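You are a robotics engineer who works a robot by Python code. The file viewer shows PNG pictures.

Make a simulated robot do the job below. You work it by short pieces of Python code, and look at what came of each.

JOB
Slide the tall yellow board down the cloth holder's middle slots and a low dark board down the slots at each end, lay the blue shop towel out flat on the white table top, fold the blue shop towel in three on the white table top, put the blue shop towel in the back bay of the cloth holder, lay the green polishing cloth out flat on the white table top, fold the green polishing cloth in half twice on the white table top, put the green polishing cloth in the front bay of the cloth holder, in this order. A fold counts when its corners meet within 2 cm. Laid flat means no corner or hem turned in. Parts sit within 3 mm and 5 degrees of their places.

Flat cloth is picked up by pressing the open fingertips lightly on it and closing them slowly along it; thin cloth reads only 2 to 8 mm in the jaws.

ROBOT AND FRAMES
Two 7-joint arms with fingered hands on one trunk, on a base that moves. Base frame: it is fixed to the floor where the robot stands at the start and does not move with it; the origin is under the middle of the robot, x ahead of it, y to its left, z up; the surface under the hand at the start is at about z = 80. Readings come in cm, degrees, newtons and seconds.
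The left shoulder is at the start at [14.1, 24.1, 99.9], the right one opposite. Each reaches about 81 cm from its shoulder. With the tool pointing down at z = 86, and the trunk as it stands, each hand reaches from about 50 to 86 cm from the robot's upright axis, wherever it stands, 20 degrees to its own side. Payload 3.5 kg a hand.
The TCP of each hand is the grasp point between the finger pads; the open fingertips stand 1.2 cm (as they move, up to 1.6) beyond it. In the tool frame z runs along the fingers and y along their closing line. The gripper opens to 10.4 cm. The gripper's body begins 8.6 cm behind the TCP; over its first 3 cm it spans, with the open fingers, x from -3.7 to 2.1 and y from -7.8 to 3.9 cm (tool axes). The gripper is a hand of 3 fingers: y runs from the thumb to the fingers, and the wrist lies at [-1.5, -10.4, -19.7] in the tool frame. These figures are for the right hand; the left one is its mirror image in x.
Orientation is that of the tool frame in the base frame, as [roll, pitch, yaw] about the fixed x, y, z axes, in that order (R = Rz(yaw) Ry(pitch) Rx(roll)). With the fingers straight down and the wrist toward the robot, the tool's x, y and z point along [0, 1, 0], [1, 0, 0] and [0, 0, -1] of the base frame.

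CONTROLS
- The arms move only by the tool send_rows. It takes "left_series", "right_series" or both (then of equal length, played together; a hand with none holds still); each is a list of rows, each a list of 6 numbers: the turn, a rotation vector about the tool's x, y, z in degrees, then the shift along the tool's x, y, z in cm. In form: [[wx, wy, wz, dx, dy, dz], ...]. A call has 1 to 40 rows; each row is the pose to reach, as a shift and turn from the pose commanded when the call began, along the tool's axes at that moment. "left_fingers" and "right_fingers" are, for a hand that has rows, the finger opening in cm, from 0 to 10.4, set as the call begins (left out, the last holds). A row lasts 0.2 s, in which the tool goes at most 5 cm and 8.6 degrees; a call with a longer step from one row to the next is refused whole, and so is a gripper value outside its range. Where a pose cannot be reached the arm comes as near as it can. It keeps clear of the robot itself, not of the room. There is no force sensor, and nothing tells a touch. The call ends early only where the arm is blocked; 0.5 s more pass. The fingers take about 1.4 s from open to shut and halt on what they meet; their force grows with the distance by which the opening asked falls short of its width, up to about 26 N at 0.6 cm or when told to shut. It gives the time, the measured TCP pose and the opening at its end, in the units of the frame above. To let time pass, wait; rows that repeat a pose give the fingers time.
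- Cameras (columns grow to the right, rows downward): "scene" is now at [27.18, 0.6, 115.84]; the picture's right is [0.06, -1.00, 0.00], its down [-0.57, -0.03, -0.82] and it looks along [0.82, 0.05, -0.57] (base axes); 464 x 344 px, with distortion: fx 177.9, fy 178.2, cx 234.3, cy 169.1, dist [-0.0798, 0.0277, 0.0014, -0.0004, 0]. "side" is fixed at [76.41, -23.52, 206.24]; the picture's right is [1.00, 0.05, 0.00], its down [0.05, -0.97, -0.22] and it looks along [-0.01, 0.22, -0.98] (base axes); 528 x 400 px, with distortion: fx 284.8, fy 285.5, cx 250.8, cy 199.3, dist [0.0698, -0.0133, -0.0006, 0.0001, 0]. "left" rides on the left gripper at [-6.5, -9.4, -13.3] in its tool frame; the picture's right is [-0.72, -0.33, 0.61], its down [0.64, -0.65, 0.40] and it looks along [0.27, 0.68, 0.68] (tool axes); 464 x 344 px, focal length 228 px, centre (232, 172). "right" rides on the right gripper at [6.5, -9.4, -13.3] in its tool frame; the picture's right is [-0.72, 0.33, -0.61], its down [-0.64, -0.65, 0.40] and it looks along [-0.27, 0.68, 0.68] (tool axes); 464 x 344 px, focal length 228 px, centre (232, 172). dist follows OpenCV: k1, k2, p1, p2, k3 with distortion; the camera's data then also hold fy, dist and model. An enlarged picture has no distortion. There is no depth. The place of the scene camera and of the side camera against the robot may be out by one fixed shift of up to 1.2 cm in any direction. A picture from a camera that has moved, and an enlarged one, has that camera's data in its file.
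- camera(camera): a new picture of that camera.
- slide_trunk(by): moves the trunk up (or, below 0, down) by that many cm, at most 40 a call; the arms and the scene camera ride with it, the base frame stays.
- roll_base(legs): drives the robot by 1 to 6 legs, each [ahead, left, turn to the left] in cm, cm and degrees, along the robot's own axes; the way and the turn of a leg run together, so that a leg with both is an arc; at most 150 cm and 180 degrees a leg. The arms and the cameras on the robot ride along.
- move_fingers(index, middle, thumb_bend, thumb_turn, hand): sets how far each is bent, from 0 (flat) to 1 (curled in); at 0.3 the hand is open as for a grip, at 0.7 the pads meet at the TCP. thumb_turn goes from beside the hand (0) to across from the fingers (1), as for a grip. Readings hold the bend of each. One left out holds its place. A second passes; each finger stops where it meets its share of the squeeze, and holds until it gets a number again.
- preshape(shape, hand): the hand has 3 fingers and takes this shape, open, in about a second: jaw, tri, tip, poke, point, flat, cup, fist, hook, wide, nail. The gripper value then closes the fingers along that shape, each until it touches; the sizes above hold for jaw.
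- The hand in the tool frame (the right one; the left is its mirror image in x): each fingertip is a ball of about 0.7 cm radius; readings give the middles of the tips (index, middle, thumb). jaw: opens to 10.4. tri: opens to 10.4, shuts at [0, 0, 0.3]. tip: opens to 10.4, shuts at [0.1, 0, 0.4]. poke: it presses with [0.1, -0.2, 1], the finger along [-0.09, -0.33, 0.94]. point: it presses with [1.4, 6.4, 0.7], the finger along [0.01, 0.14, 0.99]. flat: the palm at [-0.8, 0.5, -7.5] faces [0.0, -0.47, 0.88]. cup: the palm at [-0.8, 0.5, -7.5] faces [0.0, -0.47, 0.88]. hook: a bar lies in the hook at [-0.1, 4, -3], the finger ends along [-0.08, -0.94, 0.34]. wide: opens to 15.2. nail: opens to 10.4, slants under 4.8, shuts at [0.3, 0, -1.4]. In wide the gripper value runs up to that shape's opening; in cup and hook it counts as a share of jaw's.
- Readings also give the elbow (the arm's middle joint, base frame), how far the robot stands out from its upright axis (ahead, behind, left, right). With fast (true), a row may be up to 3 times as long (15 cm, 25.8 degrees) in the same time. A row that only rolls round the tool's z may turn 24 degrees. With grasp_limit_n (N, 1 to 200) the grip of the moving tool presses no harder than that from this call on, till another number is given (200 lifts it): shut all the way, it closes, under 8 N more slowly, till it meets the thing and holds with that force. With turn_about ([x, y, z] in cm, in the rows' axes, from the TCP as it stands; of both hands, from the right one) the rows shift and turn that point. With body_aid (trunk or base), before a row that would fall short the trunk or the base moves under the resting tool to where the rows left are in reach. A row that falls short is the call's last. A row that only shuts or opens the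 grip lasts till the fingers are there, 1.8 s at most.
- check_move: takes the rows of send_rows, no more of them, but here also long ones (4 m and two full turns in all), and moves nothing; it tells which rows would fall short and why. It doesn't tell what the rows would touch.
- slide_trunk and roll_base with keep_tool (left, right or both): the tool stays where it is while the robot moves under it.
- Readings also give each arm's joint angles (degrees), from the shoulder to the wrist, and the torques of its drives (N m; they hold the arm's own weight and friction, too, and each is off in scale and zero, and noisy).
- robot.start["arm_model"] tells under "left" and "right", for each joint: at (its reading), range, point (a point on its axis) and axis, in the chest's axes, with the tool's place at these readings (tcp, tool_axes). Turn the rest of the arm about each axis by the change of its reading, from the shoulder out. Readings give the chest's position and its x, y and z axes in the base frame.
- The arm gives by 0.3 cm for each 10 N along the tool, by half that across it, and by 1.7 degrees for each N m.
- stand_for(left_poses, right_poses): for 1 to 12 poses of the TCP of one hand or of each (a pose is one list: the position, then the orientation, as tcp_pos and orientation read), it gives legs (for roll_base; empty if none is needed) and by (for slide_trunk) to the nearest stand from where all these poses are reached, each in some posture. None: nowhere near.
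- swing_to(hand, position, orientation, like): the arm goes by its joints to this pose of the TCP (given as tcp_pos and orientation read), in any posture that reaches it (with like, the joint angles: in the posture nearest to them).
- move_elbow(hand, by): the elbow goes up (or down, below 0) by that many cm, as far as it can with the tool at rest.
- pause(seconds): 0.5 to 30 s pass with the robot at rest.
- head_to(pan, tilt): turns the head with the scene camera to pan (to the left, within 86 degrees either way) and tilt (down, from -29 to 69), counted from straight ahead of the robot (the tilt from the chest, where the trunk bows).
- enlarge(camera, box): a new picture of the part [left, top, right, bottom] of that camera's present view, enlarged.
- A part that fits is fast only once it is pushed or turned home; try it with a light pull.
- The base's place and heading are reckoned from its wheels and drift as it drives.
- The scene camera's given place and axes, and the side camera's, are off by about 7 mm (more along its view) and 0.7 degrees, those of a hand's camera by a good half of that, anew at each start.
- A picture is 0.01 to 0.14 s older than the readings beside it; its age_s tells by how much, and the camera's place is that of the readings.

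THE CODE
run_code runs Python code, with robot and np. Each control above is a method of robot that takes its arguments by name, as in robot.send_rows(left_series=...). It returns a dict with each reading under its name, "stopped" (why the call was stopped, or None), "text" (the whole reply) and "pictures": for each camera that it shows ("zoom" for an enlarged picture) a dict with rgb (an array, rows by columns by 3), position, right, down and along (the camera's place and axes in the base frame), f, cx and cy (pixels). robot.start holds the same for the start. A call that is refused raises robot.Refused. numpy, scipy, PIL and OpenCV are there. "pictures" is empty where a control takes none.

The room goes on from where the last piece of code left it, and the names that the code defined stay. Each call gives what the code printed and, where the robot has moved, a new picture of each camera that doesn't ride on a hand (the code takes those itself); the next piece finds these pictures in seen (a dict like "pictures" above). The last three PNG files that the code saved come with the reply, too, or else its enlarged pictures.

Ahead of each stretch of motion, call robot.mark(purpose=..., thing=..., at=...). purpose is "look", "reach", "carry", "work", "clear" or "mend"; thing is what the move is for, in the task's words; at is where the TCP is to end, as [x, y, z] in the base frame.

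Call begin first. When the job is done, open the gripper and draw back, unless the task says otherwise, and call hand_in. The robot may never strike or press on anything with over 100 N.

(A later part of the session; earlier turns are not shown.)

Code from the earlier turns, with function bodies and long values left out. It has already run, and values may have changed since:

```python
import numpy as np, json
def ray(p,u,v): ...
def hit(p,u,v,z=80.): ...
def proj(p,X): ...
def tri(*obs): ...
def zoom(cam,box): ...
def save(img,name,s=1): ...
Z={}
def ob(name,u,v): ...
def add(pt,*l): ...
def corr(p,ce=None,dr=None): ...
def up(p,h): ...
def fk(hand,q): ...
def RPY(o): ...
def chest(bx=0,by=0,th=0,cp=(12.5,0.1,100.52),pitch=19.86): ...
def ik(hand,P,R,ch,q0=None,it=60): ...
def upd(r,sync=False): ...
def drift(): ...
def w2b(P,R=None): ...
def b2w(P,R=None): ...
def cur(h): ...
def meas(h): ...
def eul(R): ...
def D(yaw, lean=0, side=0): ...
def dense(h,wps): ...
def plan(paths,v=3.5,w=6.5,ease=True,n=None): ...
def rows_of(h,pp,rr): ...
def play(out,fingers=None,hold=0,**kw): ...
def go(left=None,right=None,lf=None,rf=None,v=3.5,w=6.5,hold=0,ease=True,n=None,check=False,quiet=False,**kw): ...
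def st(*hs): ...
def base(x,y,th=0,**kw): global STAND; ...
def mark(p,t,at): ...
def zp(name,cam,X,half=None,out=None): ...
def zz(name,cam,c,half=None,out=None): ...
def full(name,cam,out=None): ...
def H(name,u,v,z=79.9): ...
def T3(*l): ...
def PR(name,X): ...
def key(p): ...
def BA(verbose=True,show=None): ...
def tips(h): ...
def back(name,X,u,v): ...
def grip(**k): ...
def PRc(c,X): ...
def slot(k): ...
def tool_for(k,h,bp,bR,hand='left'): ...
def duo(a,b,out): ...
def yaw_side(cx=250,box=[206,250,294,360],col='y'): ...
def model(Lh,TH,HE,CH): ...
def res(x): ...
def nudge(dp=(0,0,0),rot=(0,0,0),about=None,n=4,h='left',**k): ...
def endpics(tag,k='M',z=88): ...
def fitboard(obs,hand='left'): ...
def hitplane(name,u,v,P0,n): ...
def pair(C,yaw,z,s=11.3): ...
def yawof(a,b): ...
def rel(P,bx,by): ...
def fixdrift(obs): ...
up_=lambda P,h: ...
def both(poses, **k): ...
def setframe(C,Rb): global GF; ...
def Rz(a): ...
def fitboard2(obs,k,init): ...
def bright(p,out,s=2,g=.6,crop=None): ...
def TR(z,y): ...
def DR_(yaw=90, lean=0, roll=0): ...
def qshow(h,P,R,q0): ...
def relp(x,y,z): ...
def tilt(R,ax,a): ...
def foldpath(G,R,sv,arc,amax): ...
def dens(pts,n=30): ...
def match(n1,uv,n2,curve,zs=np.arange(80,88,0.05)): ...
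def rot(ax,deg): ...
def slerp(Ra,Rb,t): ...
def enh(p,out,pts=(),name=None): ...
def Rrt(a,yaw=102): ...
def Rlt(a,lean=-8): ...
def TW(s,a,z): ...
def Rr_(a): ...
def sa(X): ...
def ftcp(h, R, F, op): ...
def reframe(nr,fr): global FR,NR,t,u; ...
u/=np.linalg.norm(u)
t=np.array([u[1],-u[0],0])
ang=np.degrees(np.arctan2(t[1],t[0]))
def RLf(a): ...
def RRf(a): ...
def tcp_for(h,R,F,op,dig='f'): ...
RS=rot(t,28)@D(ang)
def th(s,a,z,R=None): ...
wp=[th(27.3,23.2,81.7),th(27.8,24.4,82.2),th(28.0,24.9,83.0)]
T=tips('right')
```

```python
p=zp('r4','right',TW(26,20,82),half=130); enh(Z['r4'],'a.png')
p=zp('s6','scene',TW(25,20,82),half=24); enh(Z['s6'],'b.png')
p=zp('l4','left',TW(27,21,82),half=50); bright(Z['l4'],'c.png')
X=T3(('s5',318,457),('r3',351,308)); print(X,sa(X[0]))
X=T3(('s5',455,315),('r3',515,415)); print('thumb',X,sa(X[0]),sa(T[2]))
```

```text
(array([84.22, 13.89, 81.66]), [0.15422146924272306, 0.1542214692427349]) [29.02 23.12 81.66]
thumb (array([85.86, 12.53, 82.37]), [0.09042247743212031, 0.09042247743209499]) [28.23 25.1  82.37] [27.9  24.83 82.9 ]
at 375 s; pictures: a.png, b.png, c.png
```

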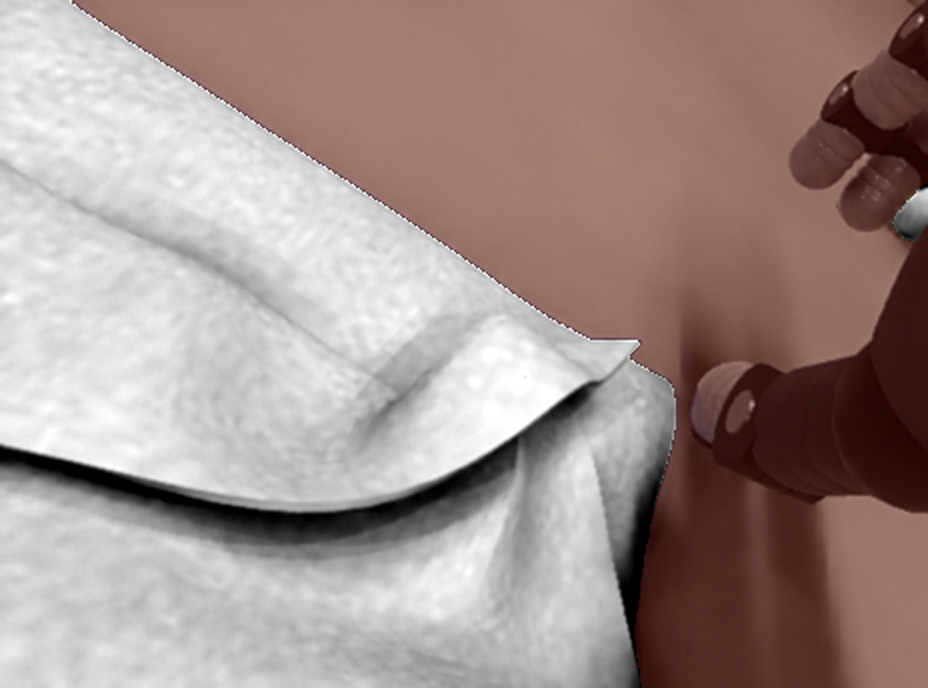

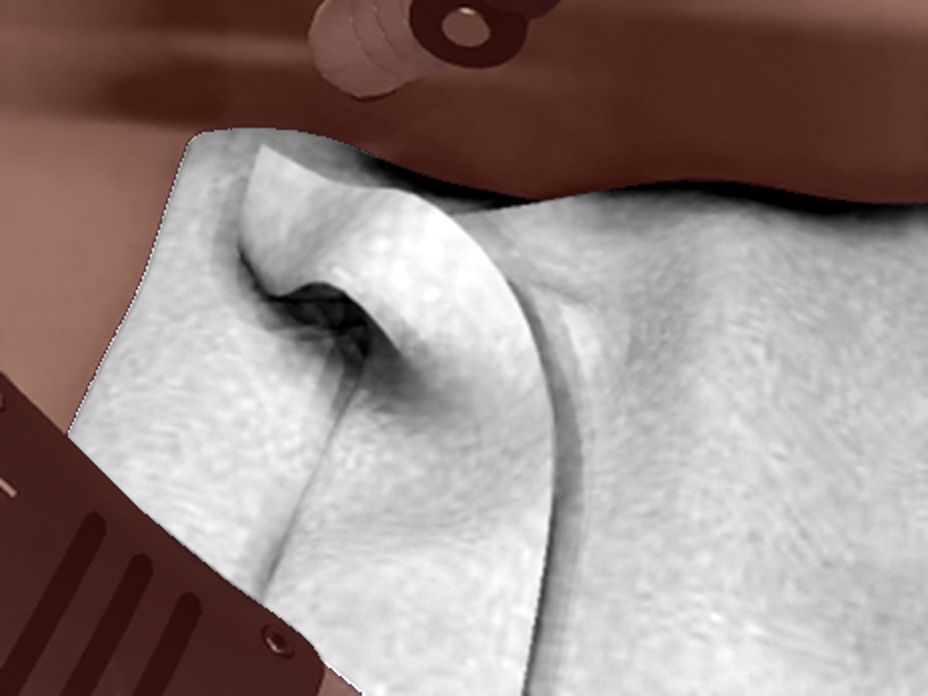

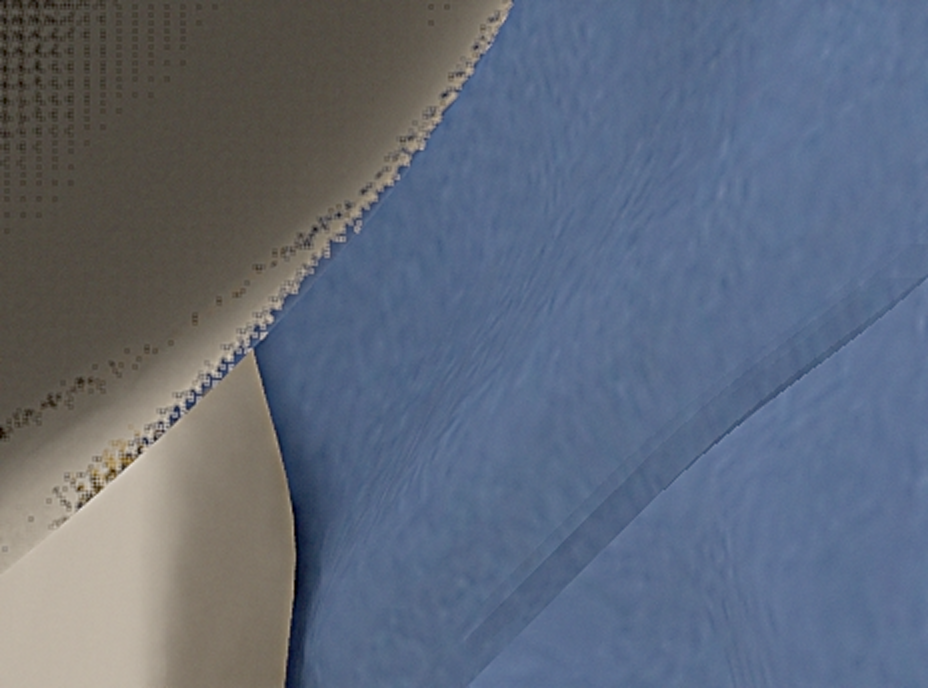

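```python
off=T[2]-X[0]
curve=[(526,690),(545,560),(555,440),(540,345),(505,275),(455,215),(400,190),(335,182),(262,146)]
for uv in [(0,445),(150,482),(300,503),(400,492),(480,457),(540,415),(590,385),(639,343)]:
    m=match('r4',uv,'s6',curve,np.arange(79.5,85.5,0.05)); print(uv,sa(m[0]+off),m[1])
for uv in [(520,440),(592,450),(638,680),(672,385),(500,312),(360,440),(385,385)]:
    print(uv,[sa(H('r4',*uv,z)+off) for z in (80.4,81.4)])
p=zp('d2','side',TW(23,18,81),half=24); bright(Z['d2'],'a.png')
```

```text
(0, 445) [22.64 16.1  80.43] 5.4
(150, 482) [22.95 17.64 80.63] 0.7
(300, 503) [23.26 19.24 81.18] 1.2
(400, 492) [23.64 20.19 81.78] 1.4
(480, 457) [24.22 20.8  82.43] 0.8
(540, 415) [24.9  21.17 82.98] 1.1
(590, 385) [25.8  21.69 83.13] 0.6
(639, 343) [28.12 22.58 82.43] 0.6
(520, 440) [array([26.15, 21.71, 80.93]), array([25.26, 21.39, 81.93])]
(592, 450) [array([26.81, 23.05, 80.93]), array([25.87, 22.62, 81.93])]
(638, 680) [array([23.63, 25.1 , 80.93]), array([22.96, 24.49, 81.93])]
(672, 385) [array([29.45, 24.33, 80.93]), array([28.29, 23.79, 81.93])]
(500, 312) [array([28.34, 20.26, 80.93]), array([27.27, 20.06, 81.93])]
(360, 440) [array([24.63, 19.45, 80.93]), array([23.88, 19.32, 81.93])]
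(385, 385) [array([25.64, 19.28, 80.93]), array([24.8 , 19.16, 81.93])]
at 375 s; pictures: a.png
```

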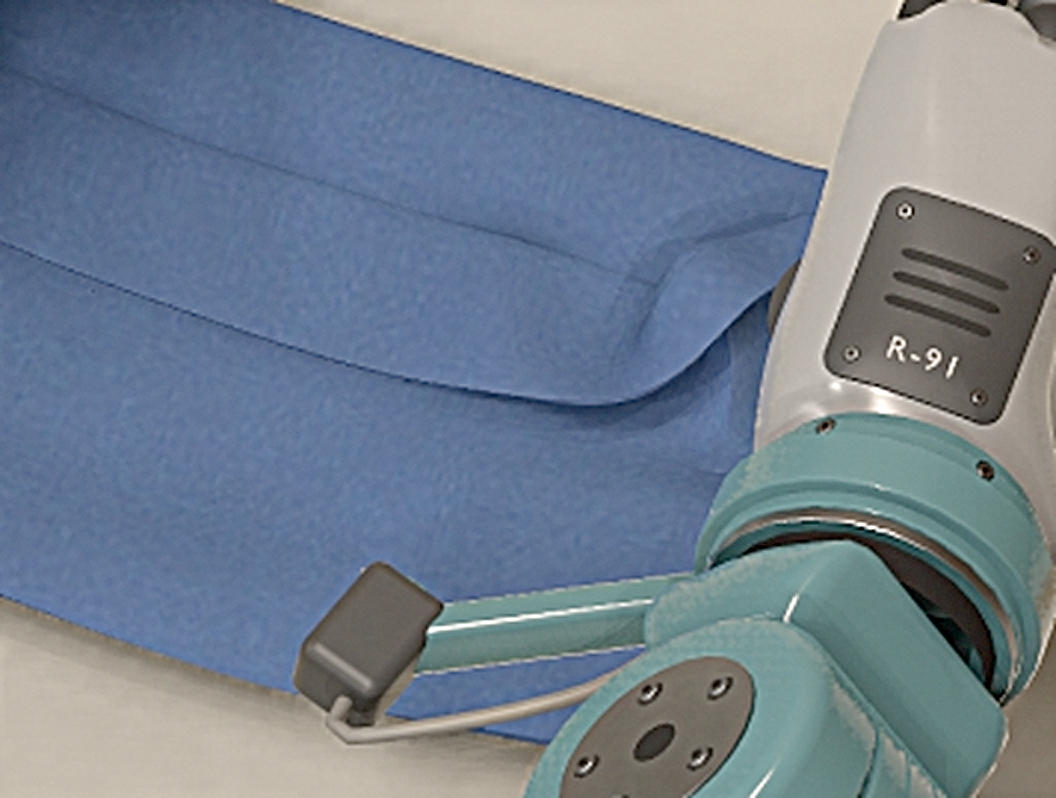

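```python
wp=[th(25.2,24.4,83.0),th(23.6,22.9,82.3),th(24.3,21.8,81.8),th(25.8,21.3,81.8)]
mark('mend','blue shop towel',wp[-1][0])
r=go(right=wp,v=1.1)
T=tips('right');print([sa(x) for x in T])
p=zp('r3','right',T[2],half=85); bright(Z['r3'],'a.png')
p=zp('s5','scene',T[2]+u*.5,half=18); bright(Z['s5'],'b.png')
```

```text
right t 376.6 [82.22 13.93 83.42] [153.4  -0.1 162.1] err [-0.08  0.06  0.  ] [-0.35  0.22  0.17] w 4.62 q [ 92  29 -70  83 104 -42 -34] elb [ 58. -22.  93.]
[array([31.24, 20.59, 84.33]), array([31.31, 22.31, 84.31]), array([25.78, 21.22, 81.75])]
at 377 s; pictures: scene, side, a.png, b.png
```

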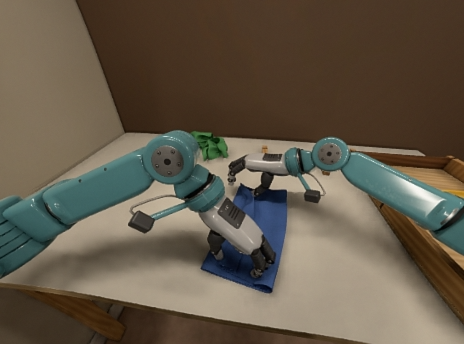

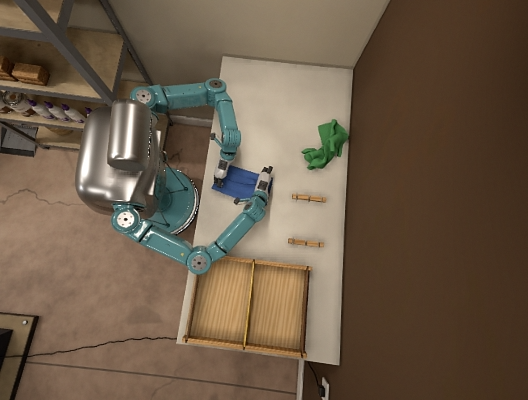

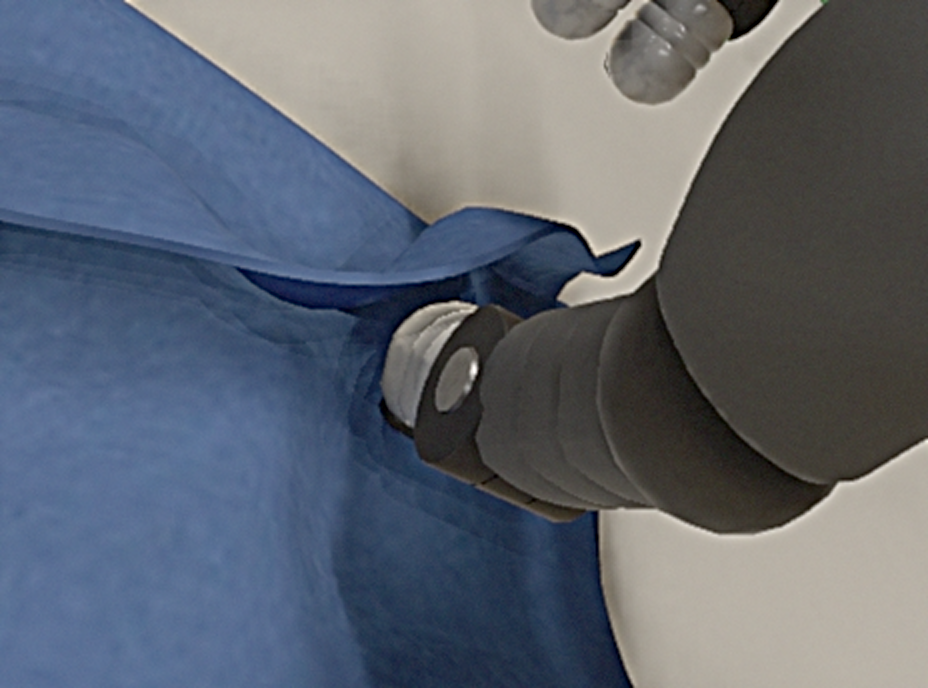

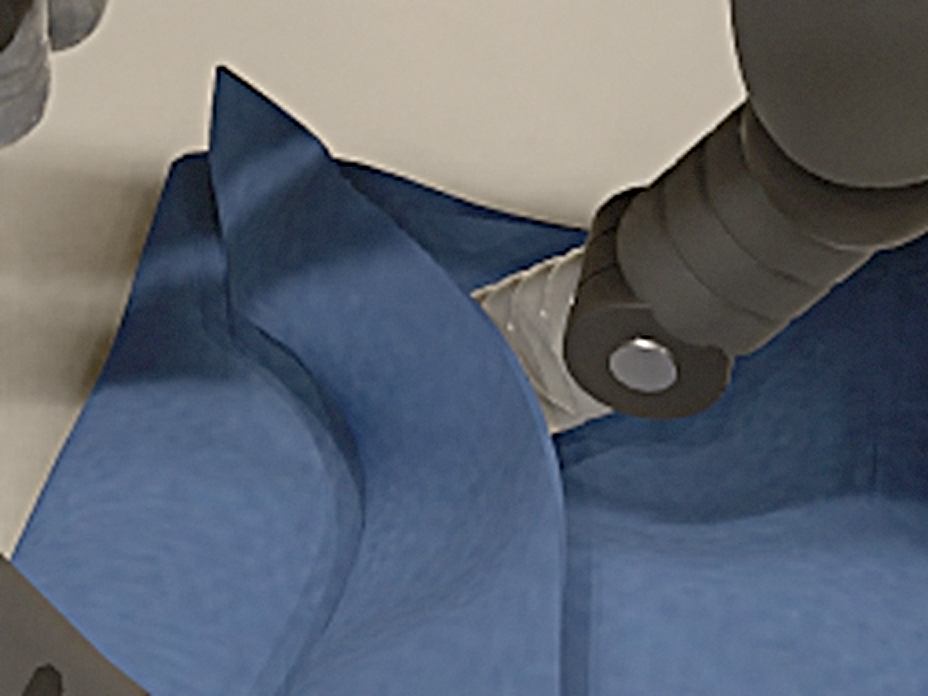

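```python
curve=[(560,690),(565,500),(545,410),(480,305),(400,225),(330,155),(220,66)]
for uv in [(0,215),(240,265),(380,273),(480,255),(560,225),(600,270),(640,241)]:
    m=match('r3',uv,'s5',curve,np.arange(79.5,86.5,0.05)); print(uv,sa(m[0]+off),m[1])
X=T3(('s5',220,66),('r3',640,241)); print(X,sa(X[0]+off))
p=zp('l4','left',TW(25,17,82),half=80); bright(Z['l4'],'a.png')
p=zp('s6','scene',TW(24,16,82),half=40); enh(Z['s6'],'b.png')
p=full('r1','right'); bright(p,'c.png')
```

```text
(0, 215) [22.96 15.44 82.33] 124.4
(240, 265) [23.97 17.73 82.58] 2.0
(380, 273) [24.5  19.09 83.13] 0.7
(480, 255) [25.48 20.19 83.43] 2.6
(560, 225) [26.98 21.35 83.53] 1.5
(600, 270) [28.02 22.86 82.73] 1.0
(640, 241) [29.41 23.73 82.73] 1.1
(array([85.64, 14.58, 82.05]), [0.06713440763536872, 0.06713440763533295]) [29.78 23.99 82.58]
at 377 s; pictures: a.png, b.png, c.png
```

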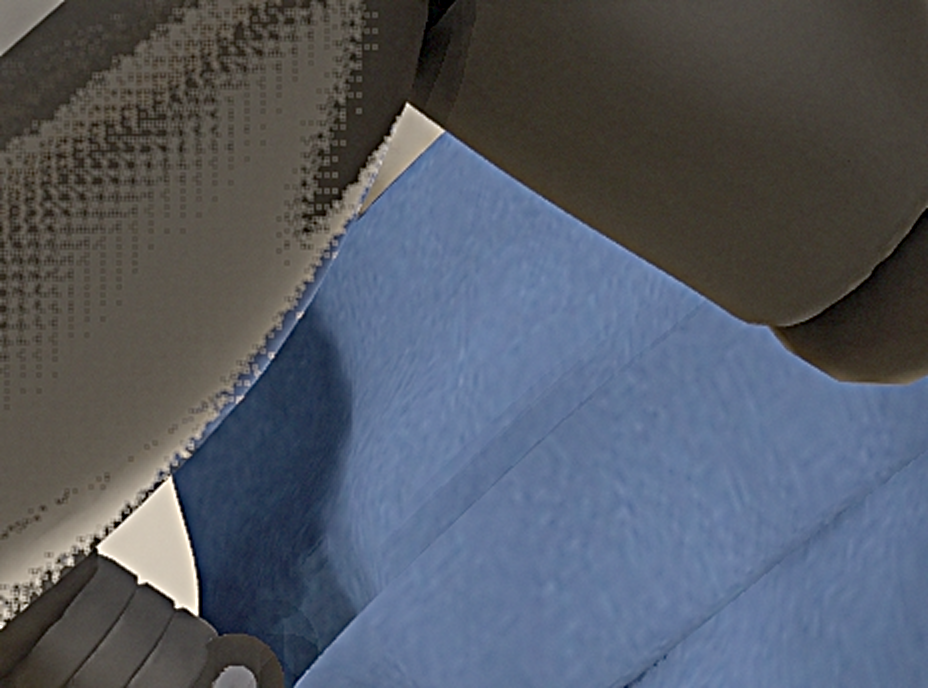

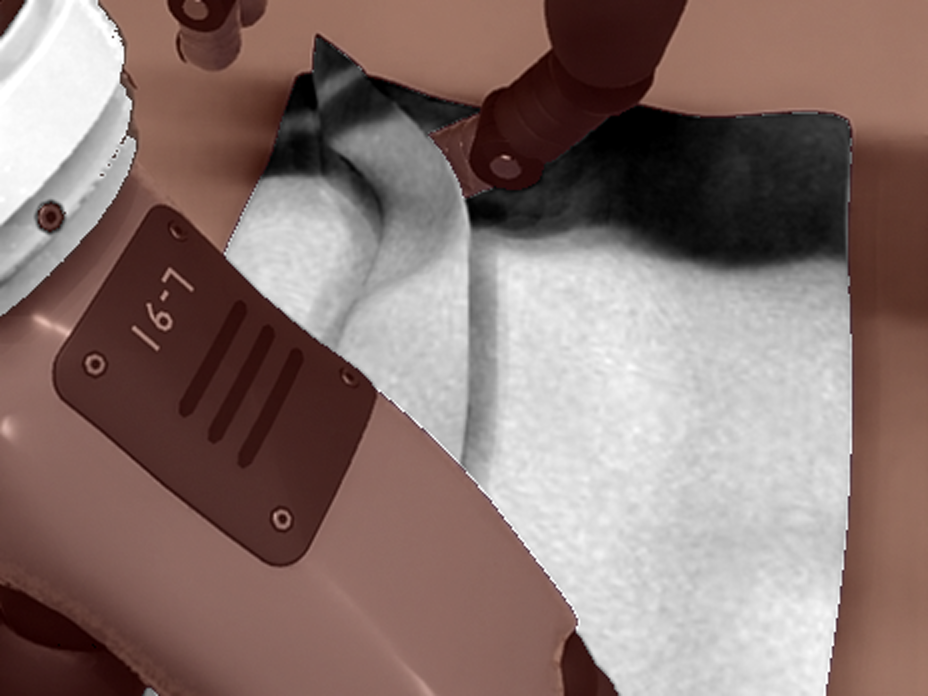

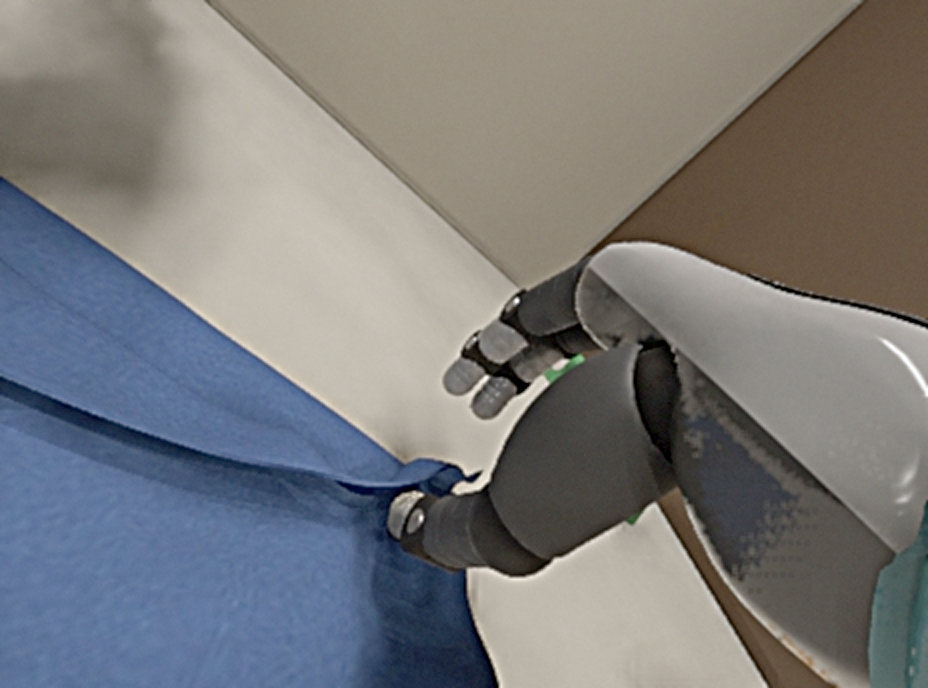

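```python
P0,R0=cur('right')
mark('mend','blue shop towel',P0+[0,0,-.55])
r=go(right=[(P0-u*0.15+t*0.3+[0,0,-.55],R0)],rf=0,n=5,ease=False)
T=tips('right');print([sa(x) for x in T])
p=zp('r3','right',T[2],half=95); bright(Z['r3'],'a.png')
p=zp('s5','scene',T[2]+u*.5,half=20); bright(Z['s5'],'b.png')
```

```text
right t 378.1 [82.47 13.65 82.86] [153.3  -0.1 161.9] err [-0.07  0.02 -0.01] [-0.25  0.19 -0.03] w 1.03 q [ 91  29 -69  83 105 -42 -36] elb [ 58. -22.  92.]
[array([29.25, 20.94, 82.93]), array([29.24, 22.63, 82.91]), array([26.93, 21.49, 81.83])]
at 380 s; pictures: scene, side, a.png, b.png
```

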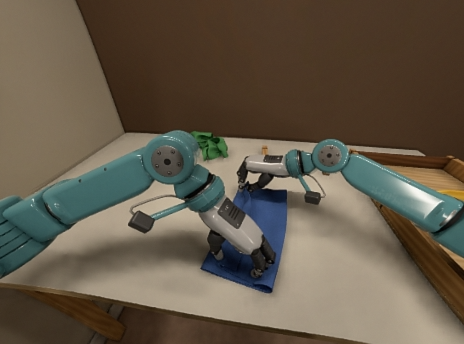

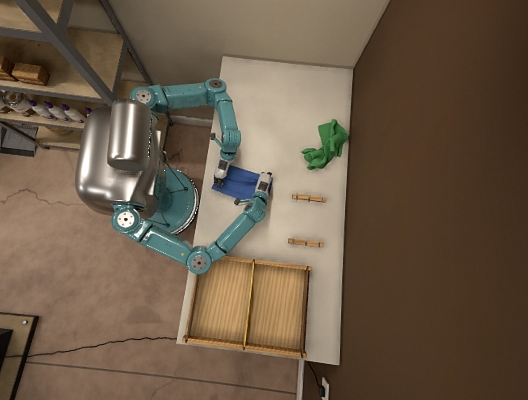

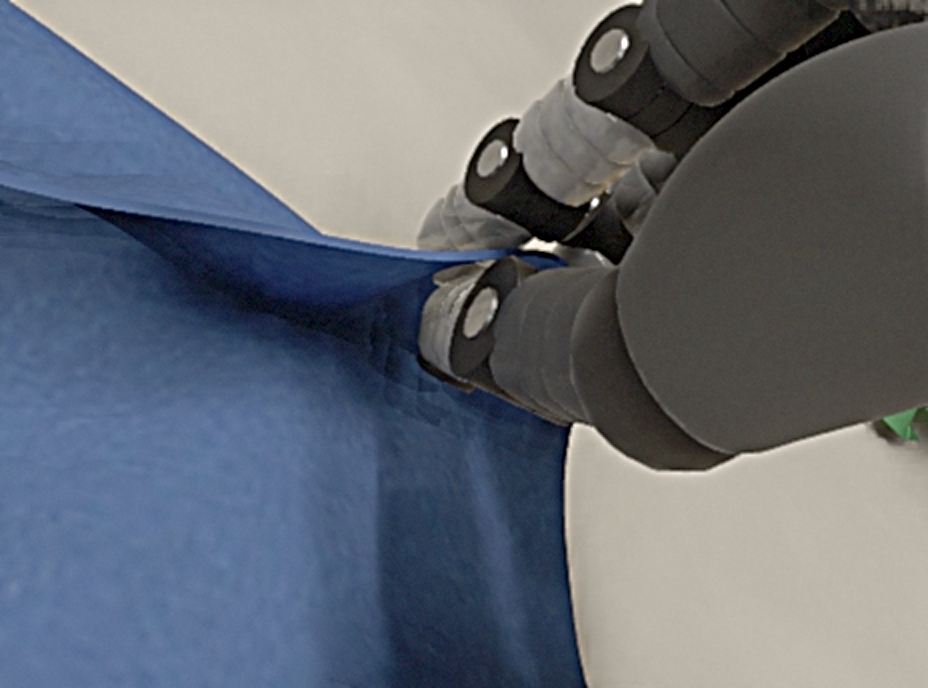

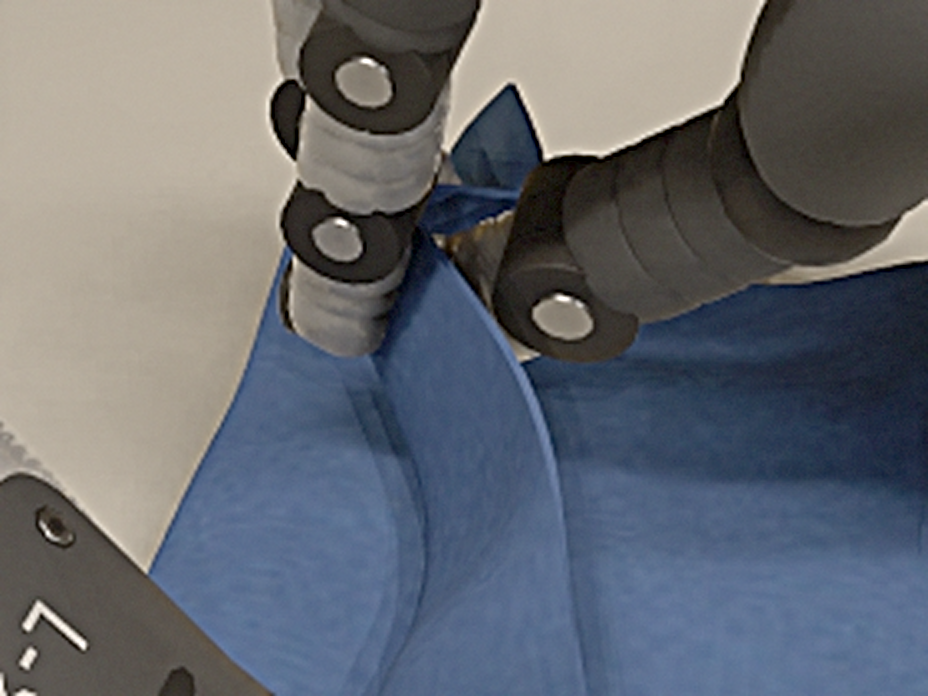

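```python
rr=robot.camera(camera='right'); print({k:rr[k] for k in rr if 'gripper_width' in k or 'fingertips' in k})
RT2=rot(t,15)@D(180+ang)
PL,RL0=cur('left'); P0,R0=cur('right')
opL=8.0
def lfp(s,a,z,R=None):
    R=RS if R is None else R
    return (tcp_for('left',R,TW(s,a,z),opL),R)
wl=[(PL+[0,0,1.6],RL0),lfp(19.3,5,84.2,slerp(RL0,RS,.6)),lfp(19.5,7.5,83.5)]
wr=[(P0+[0,0,.4],R0),(TW(28,22,85),slerp(R0,RT2,.5)),(TW(27.8,22.2,86.5),RT2)]
r=go(left=wl,right=wr,check=True)
```

```text
{}
check 6 every row is in reach
left fingertips at the last pose, as now bent (base frame): [[65.0, 12.6, 84.2], [66.6, 12.1, 84.2], [67.5, 18.5, 87.7]]
right fingertips at the last pose, as now bent (base frame): [[81.6, 15.4, 86.2], [83.2, 14.6, 86.1], [81.9, 14.3, 86.0]]
at 380 s; pictures: scene, side
```

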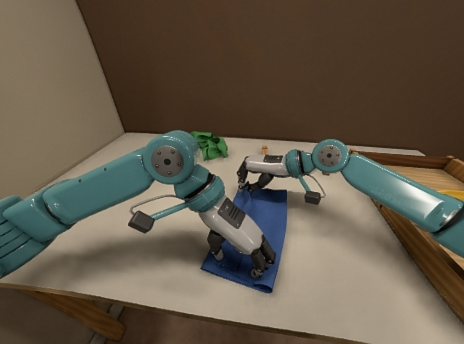

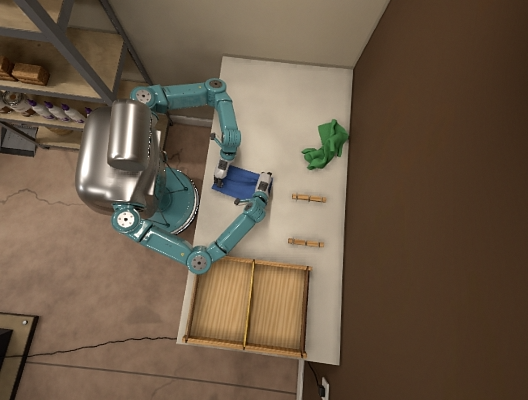

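```python
wl=[(PL+[0,0,1.6],RL0),lfp(19.3,5,84.2,slerp(RL0,RS,.6)),lfp(19.5,8,83.3)]
wr=[(P0+[0,0,.6],R0),(TW(27.7,22,84.8),slerp(R0,RT2,.5)),(TW(27.0,22.2,86.3),RT2)]
mark('mend','blue shop towel',wr[-1][0])
r=go(left=wl,right=wr,lf=opL,v=1.8)
print([sa(x) for x in tips('left')])
p=full('r1','right'); bright(p,'a.png')
p=full('l1','left'); bright(p,'b.png')
p=zp('s6','scene',TW(23,10,82),half=50); bright(Z['s6'],'c.png')
```

```text
left t 382.1 [67.74 13.44 86.  ] [-151.8    0.1  -17.9] err [-0.15  0.05  0.17] [0.22 0.03 0.17] w 8.0 q [110   8 -74  88  94 -98 -27] elb [ 60.  40. 101.]
right t 382.1 [82.55 12.34 86.4 ] [165.1  -0.1 162. ] err [-0.17  0.08  0.1 ] [-0.06  0.13  0.07] w 0.0 q [102  26 -73  79 102 -54 -27] elb [ 59. -20.  97.]
[array([19.51,  6.93, 83.47]), array([19.57,  8.7 , 83.39]), array([27.82,  7.58, 88.08])]
at 384 s; pictures: scene, side, a.png, b.png, c.png
```

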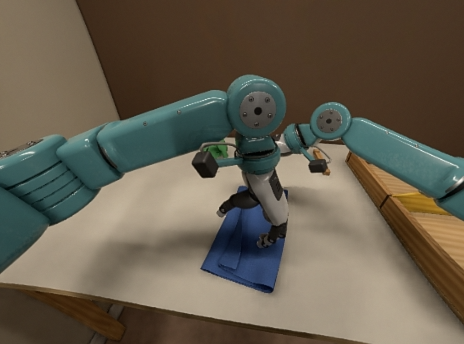

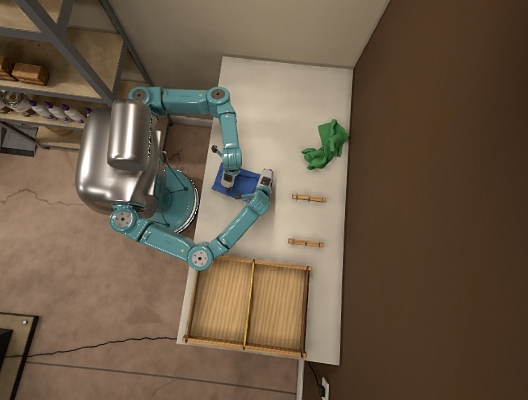

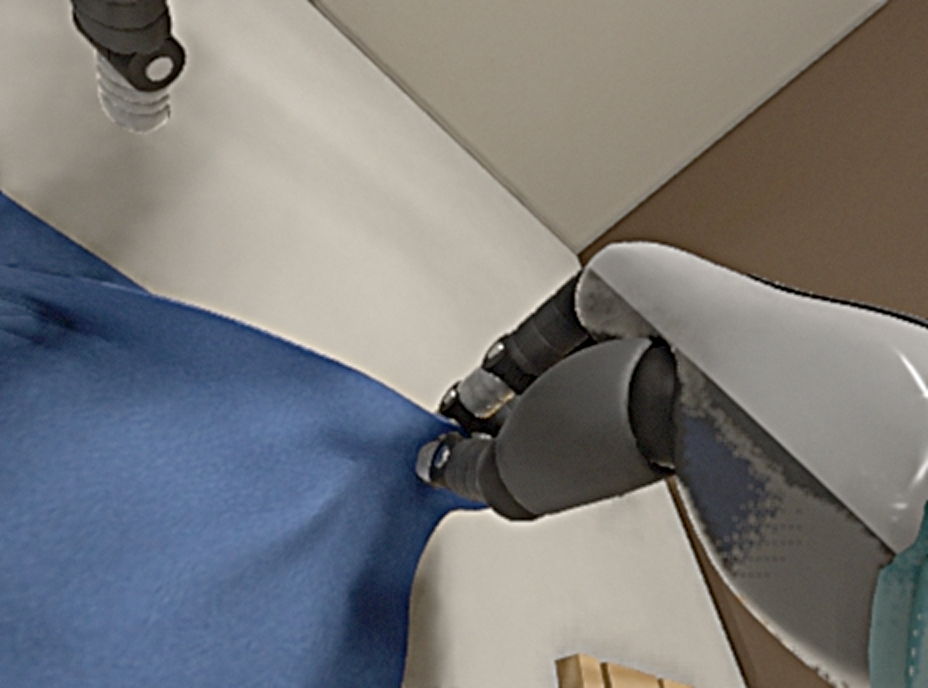

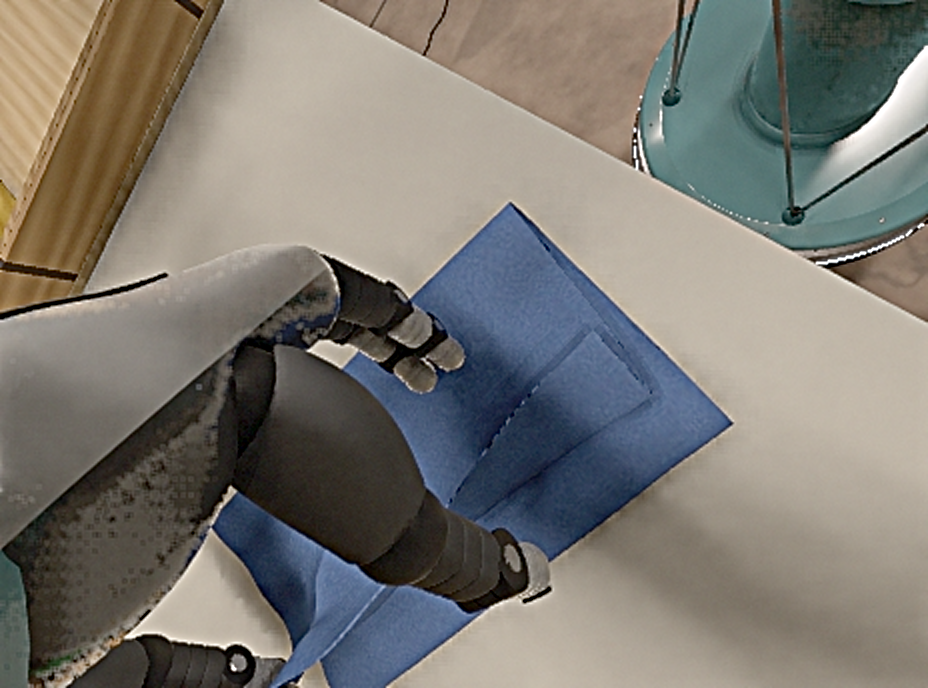

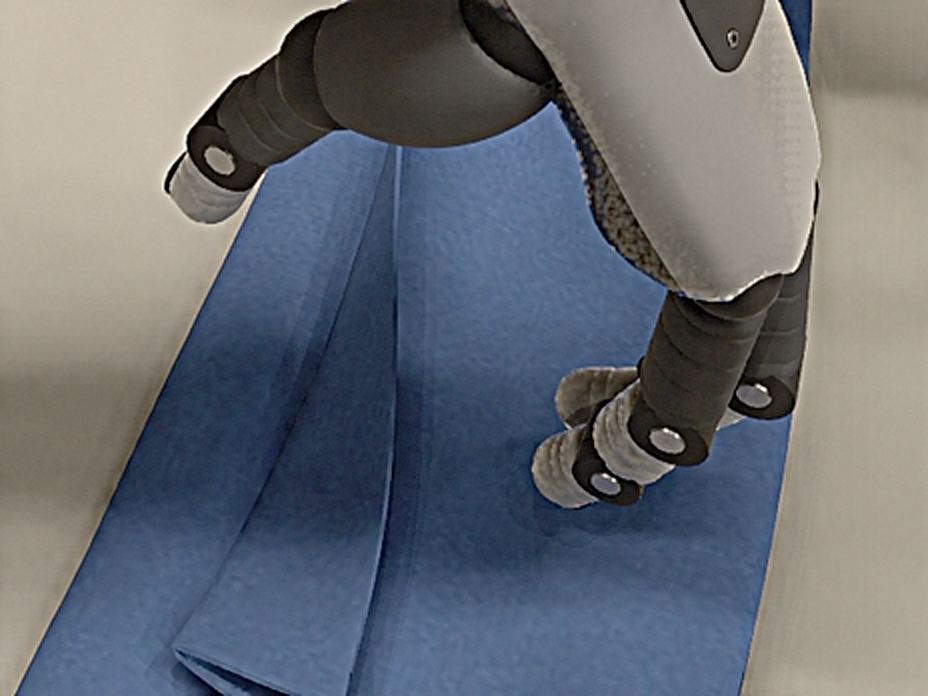

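```python
p=zp('l4','left',TW(24,8,82),half=95); enh(Z['l4'],'a.png')
curve=[(347,695),(365,610),(385,500),(395,400),(398,280),(398,150)]
for uv in [(590,331),(545,372),(510,420),(480,460),(450,503)]:
    m=match('l1',uv,'s6',curve,np.arange(79.5,86.5,0.05)); print(uv,sa(m[0]),m[1])
kc=[(173,648),(240,535),(300,410),(350,270),(390,150)]
for uv in [(651,396),(600,428),(540,468),(480,515)]:
    m=match('l1',uv,'s6',kc,np.arange(79.5,86.5,0.05)); print('k',uv,sa(m[0]),m[1])
X=T3(('s6',173,648),('l1',651,396)); print(X,sa(X[0]))
X=T3(('s6',568,468),('l1',446,352)); print('idx',X,sa(X[0]),sa(tips('left')[0]))
p=zp('s7','scene',TW(23,4,82),half=35); enh(Z['s7'],'b.png')
```

```text
(590, 331) [22.77  2.09 81.4 ] 0.6
(545, 372) [23.09  4.63 82.65] 0.9
(510, 420) [23.73  7.31 82.35] 0.2
(480, 460) [24.36  9.31 83.1 ] 0.4
(450, 503) [25.07 11.25 84.  ] 1.0
k (651, 396) [26.57  1.98 80.45] 1.1
k (600, 428) [26.39  4.72 80.05] 0.2
k (540, 468) [26.21  8.11 80.5 ] 1.2
k (480, 515) [26.28 11.56 81.65] 0.5
(array([63.37, 18.2 , 79.99]), [0.06738899322552874, 0.06738899322553187]) [26.65  1.96 79.99]
idx (array([66.42,  9.81, 82.86]), [0.2544417880445504, 0.2544417880445637]) [19.61  7.46 82.86] [19.51  6.93 83.47]
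at 384 s; pictures: a.png, b.png
```

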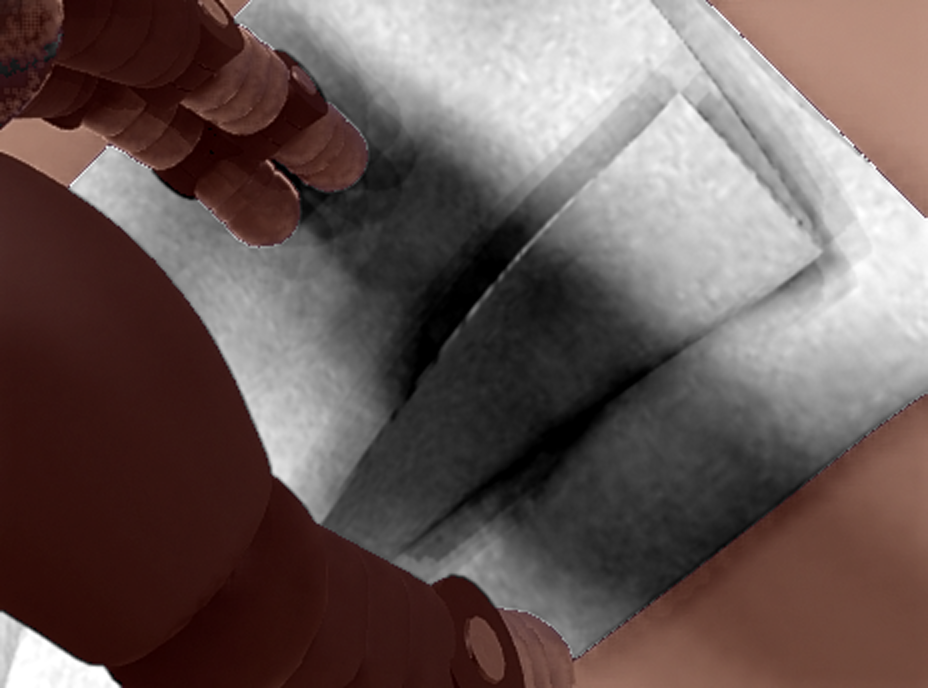

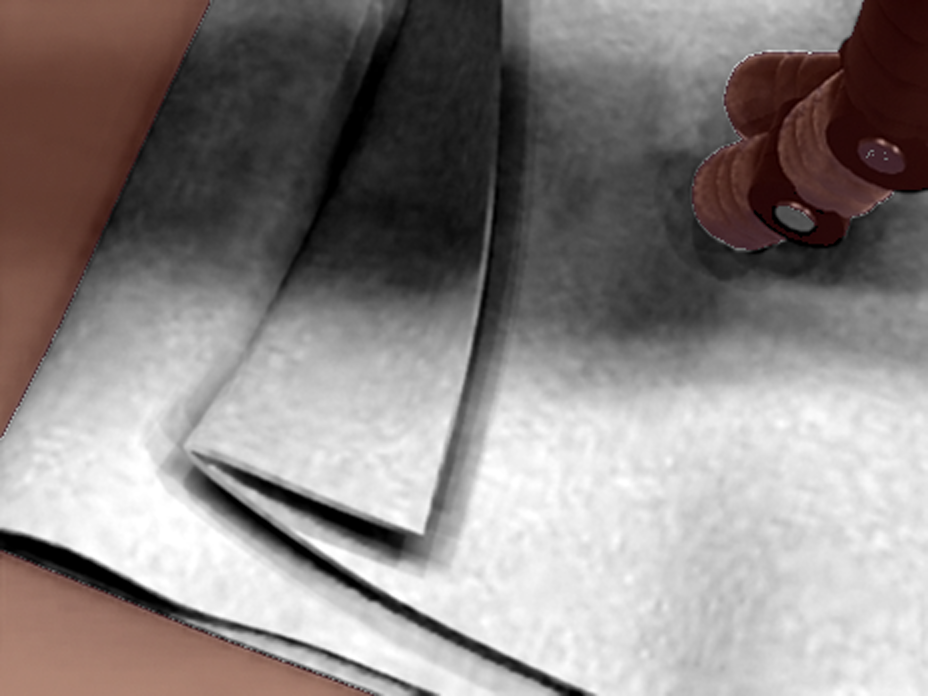

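```python
wl=[lfp(22,8.3,82.1),lfp(24.6,8.0,81.85),lfp(25.6,6.3,81.9),lfp(26.0,4.0,82.0)]
mark('mend','blue shop towel',wl[-1][0])
r=go(left=wl,v=1.2)
print([sa(x) for x in tips('left')])
p=zp('l4','left',TW(26,5,82),half=115); bright(Z['l4'],'a.png')
p=zp('s7','scene',TW(25,4,82),half=35); bright(Z['s7'],'b.png')
p=full('r1','right'); bright(p,'c.png')
```

```text
left t 386.3 [65.94 20.86 84.85] [-151.7   -0.1  -18. ] err [-0.16  0.05  0.32] [ 0.25 -0.19  0.07] w 8.0 q [107  22 -74 104  95 -98 -26] elb [59. 48. 99.]
[array([26.02,  2.92, 82.31]), array([26.07,  4.69, 82.24]), array([34.32,  3.57, 86.94])]
at 387 s; pictures: scene, side, a.png, b.png, c.png
```

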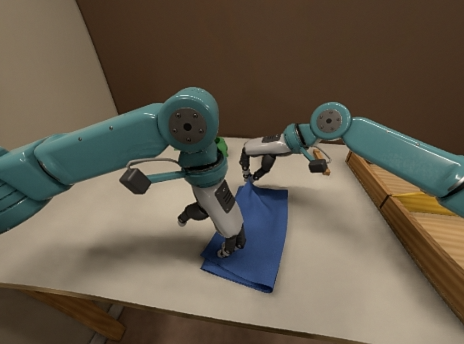

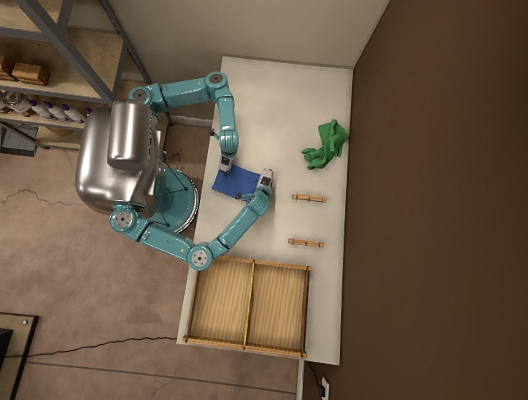

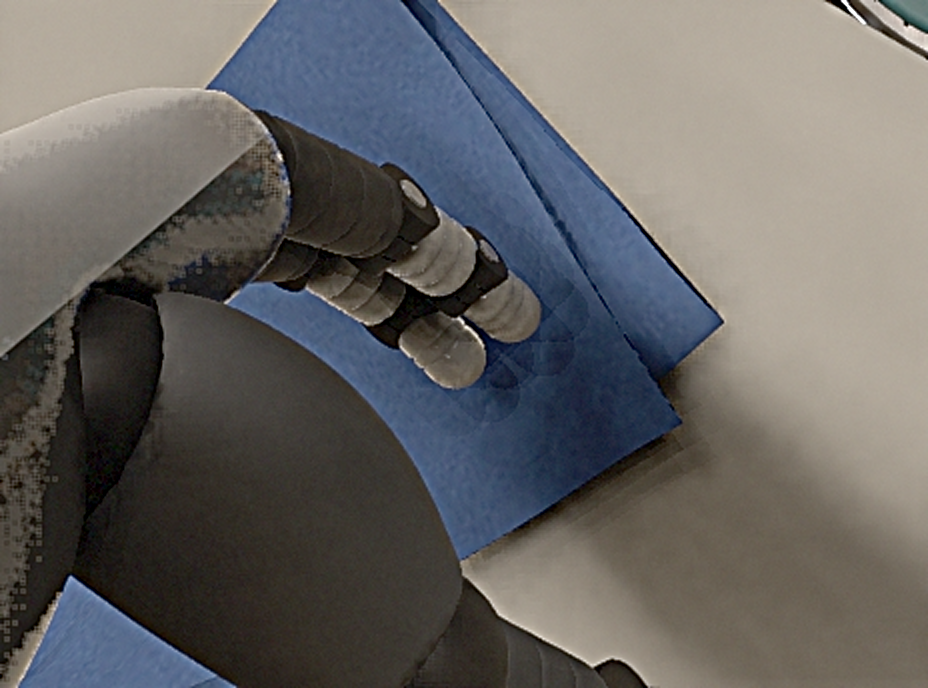

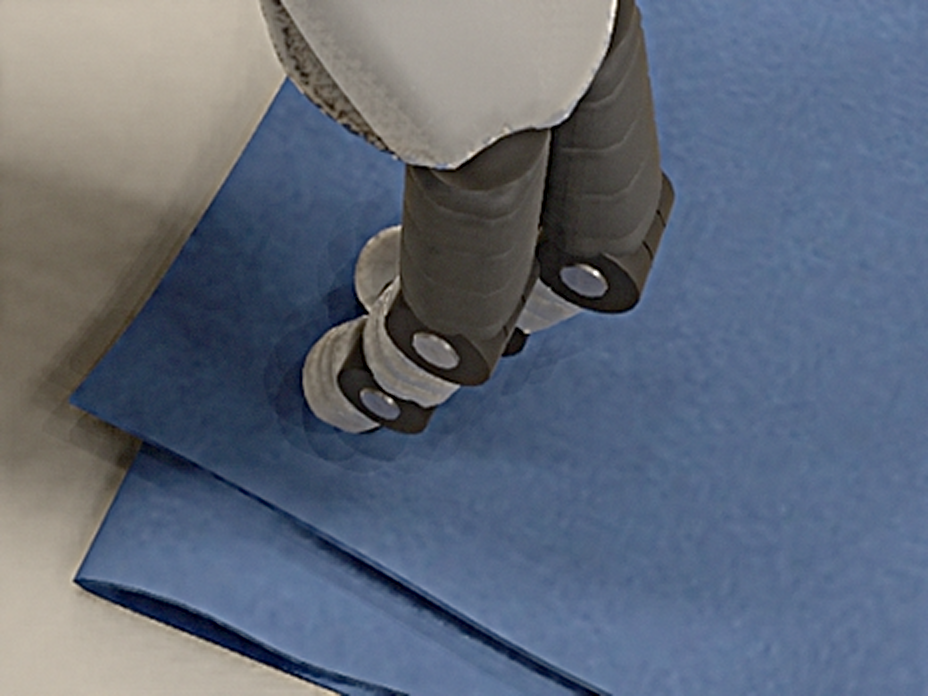

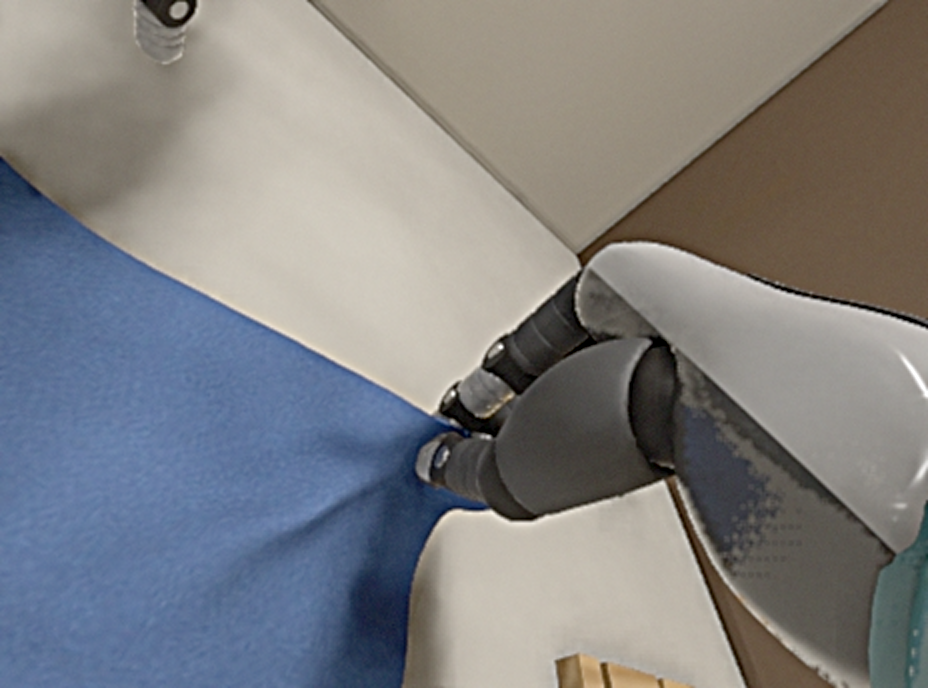

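```python
for nm,a_,b_ in (('flap near',(681,422),(70,402)),('crease1 near',(723,321),(74,580))):
    X=T3(('l4',*a_),('s7',*b_)); print(nm,sa(X[0]),X[1],sa(H('l4',*a_,80.7)),sa(H('s7',*b_,80.7)))
p=full('l1','left'); bright(p,'a.png')
p=zp('s8','scene',TW(24,24,83),half=32); bright(Z['s8'],'b.png')
p=zp('d2','side',TW(23,13,81),half=40); bright(Z['d2'],'c.png')
print(sa(meas('right')[0]))
```

```text
flap near [30.47  2.12 80.47] [0.3414316360412664, 0.3414316360412749] [30.37  2.39 80.7 ] [30.47  1.67 80.7 ]
crease1 near [29.23  0.03 79.93] [0.32247796996863826, 0.3224779699686522] [29.21  0.21 80.7 ] [29.08 -0.57 80.7 ]
[27.05 22.04 86.42]
at 387 s; pictures: a.png, b.png, c.png
```

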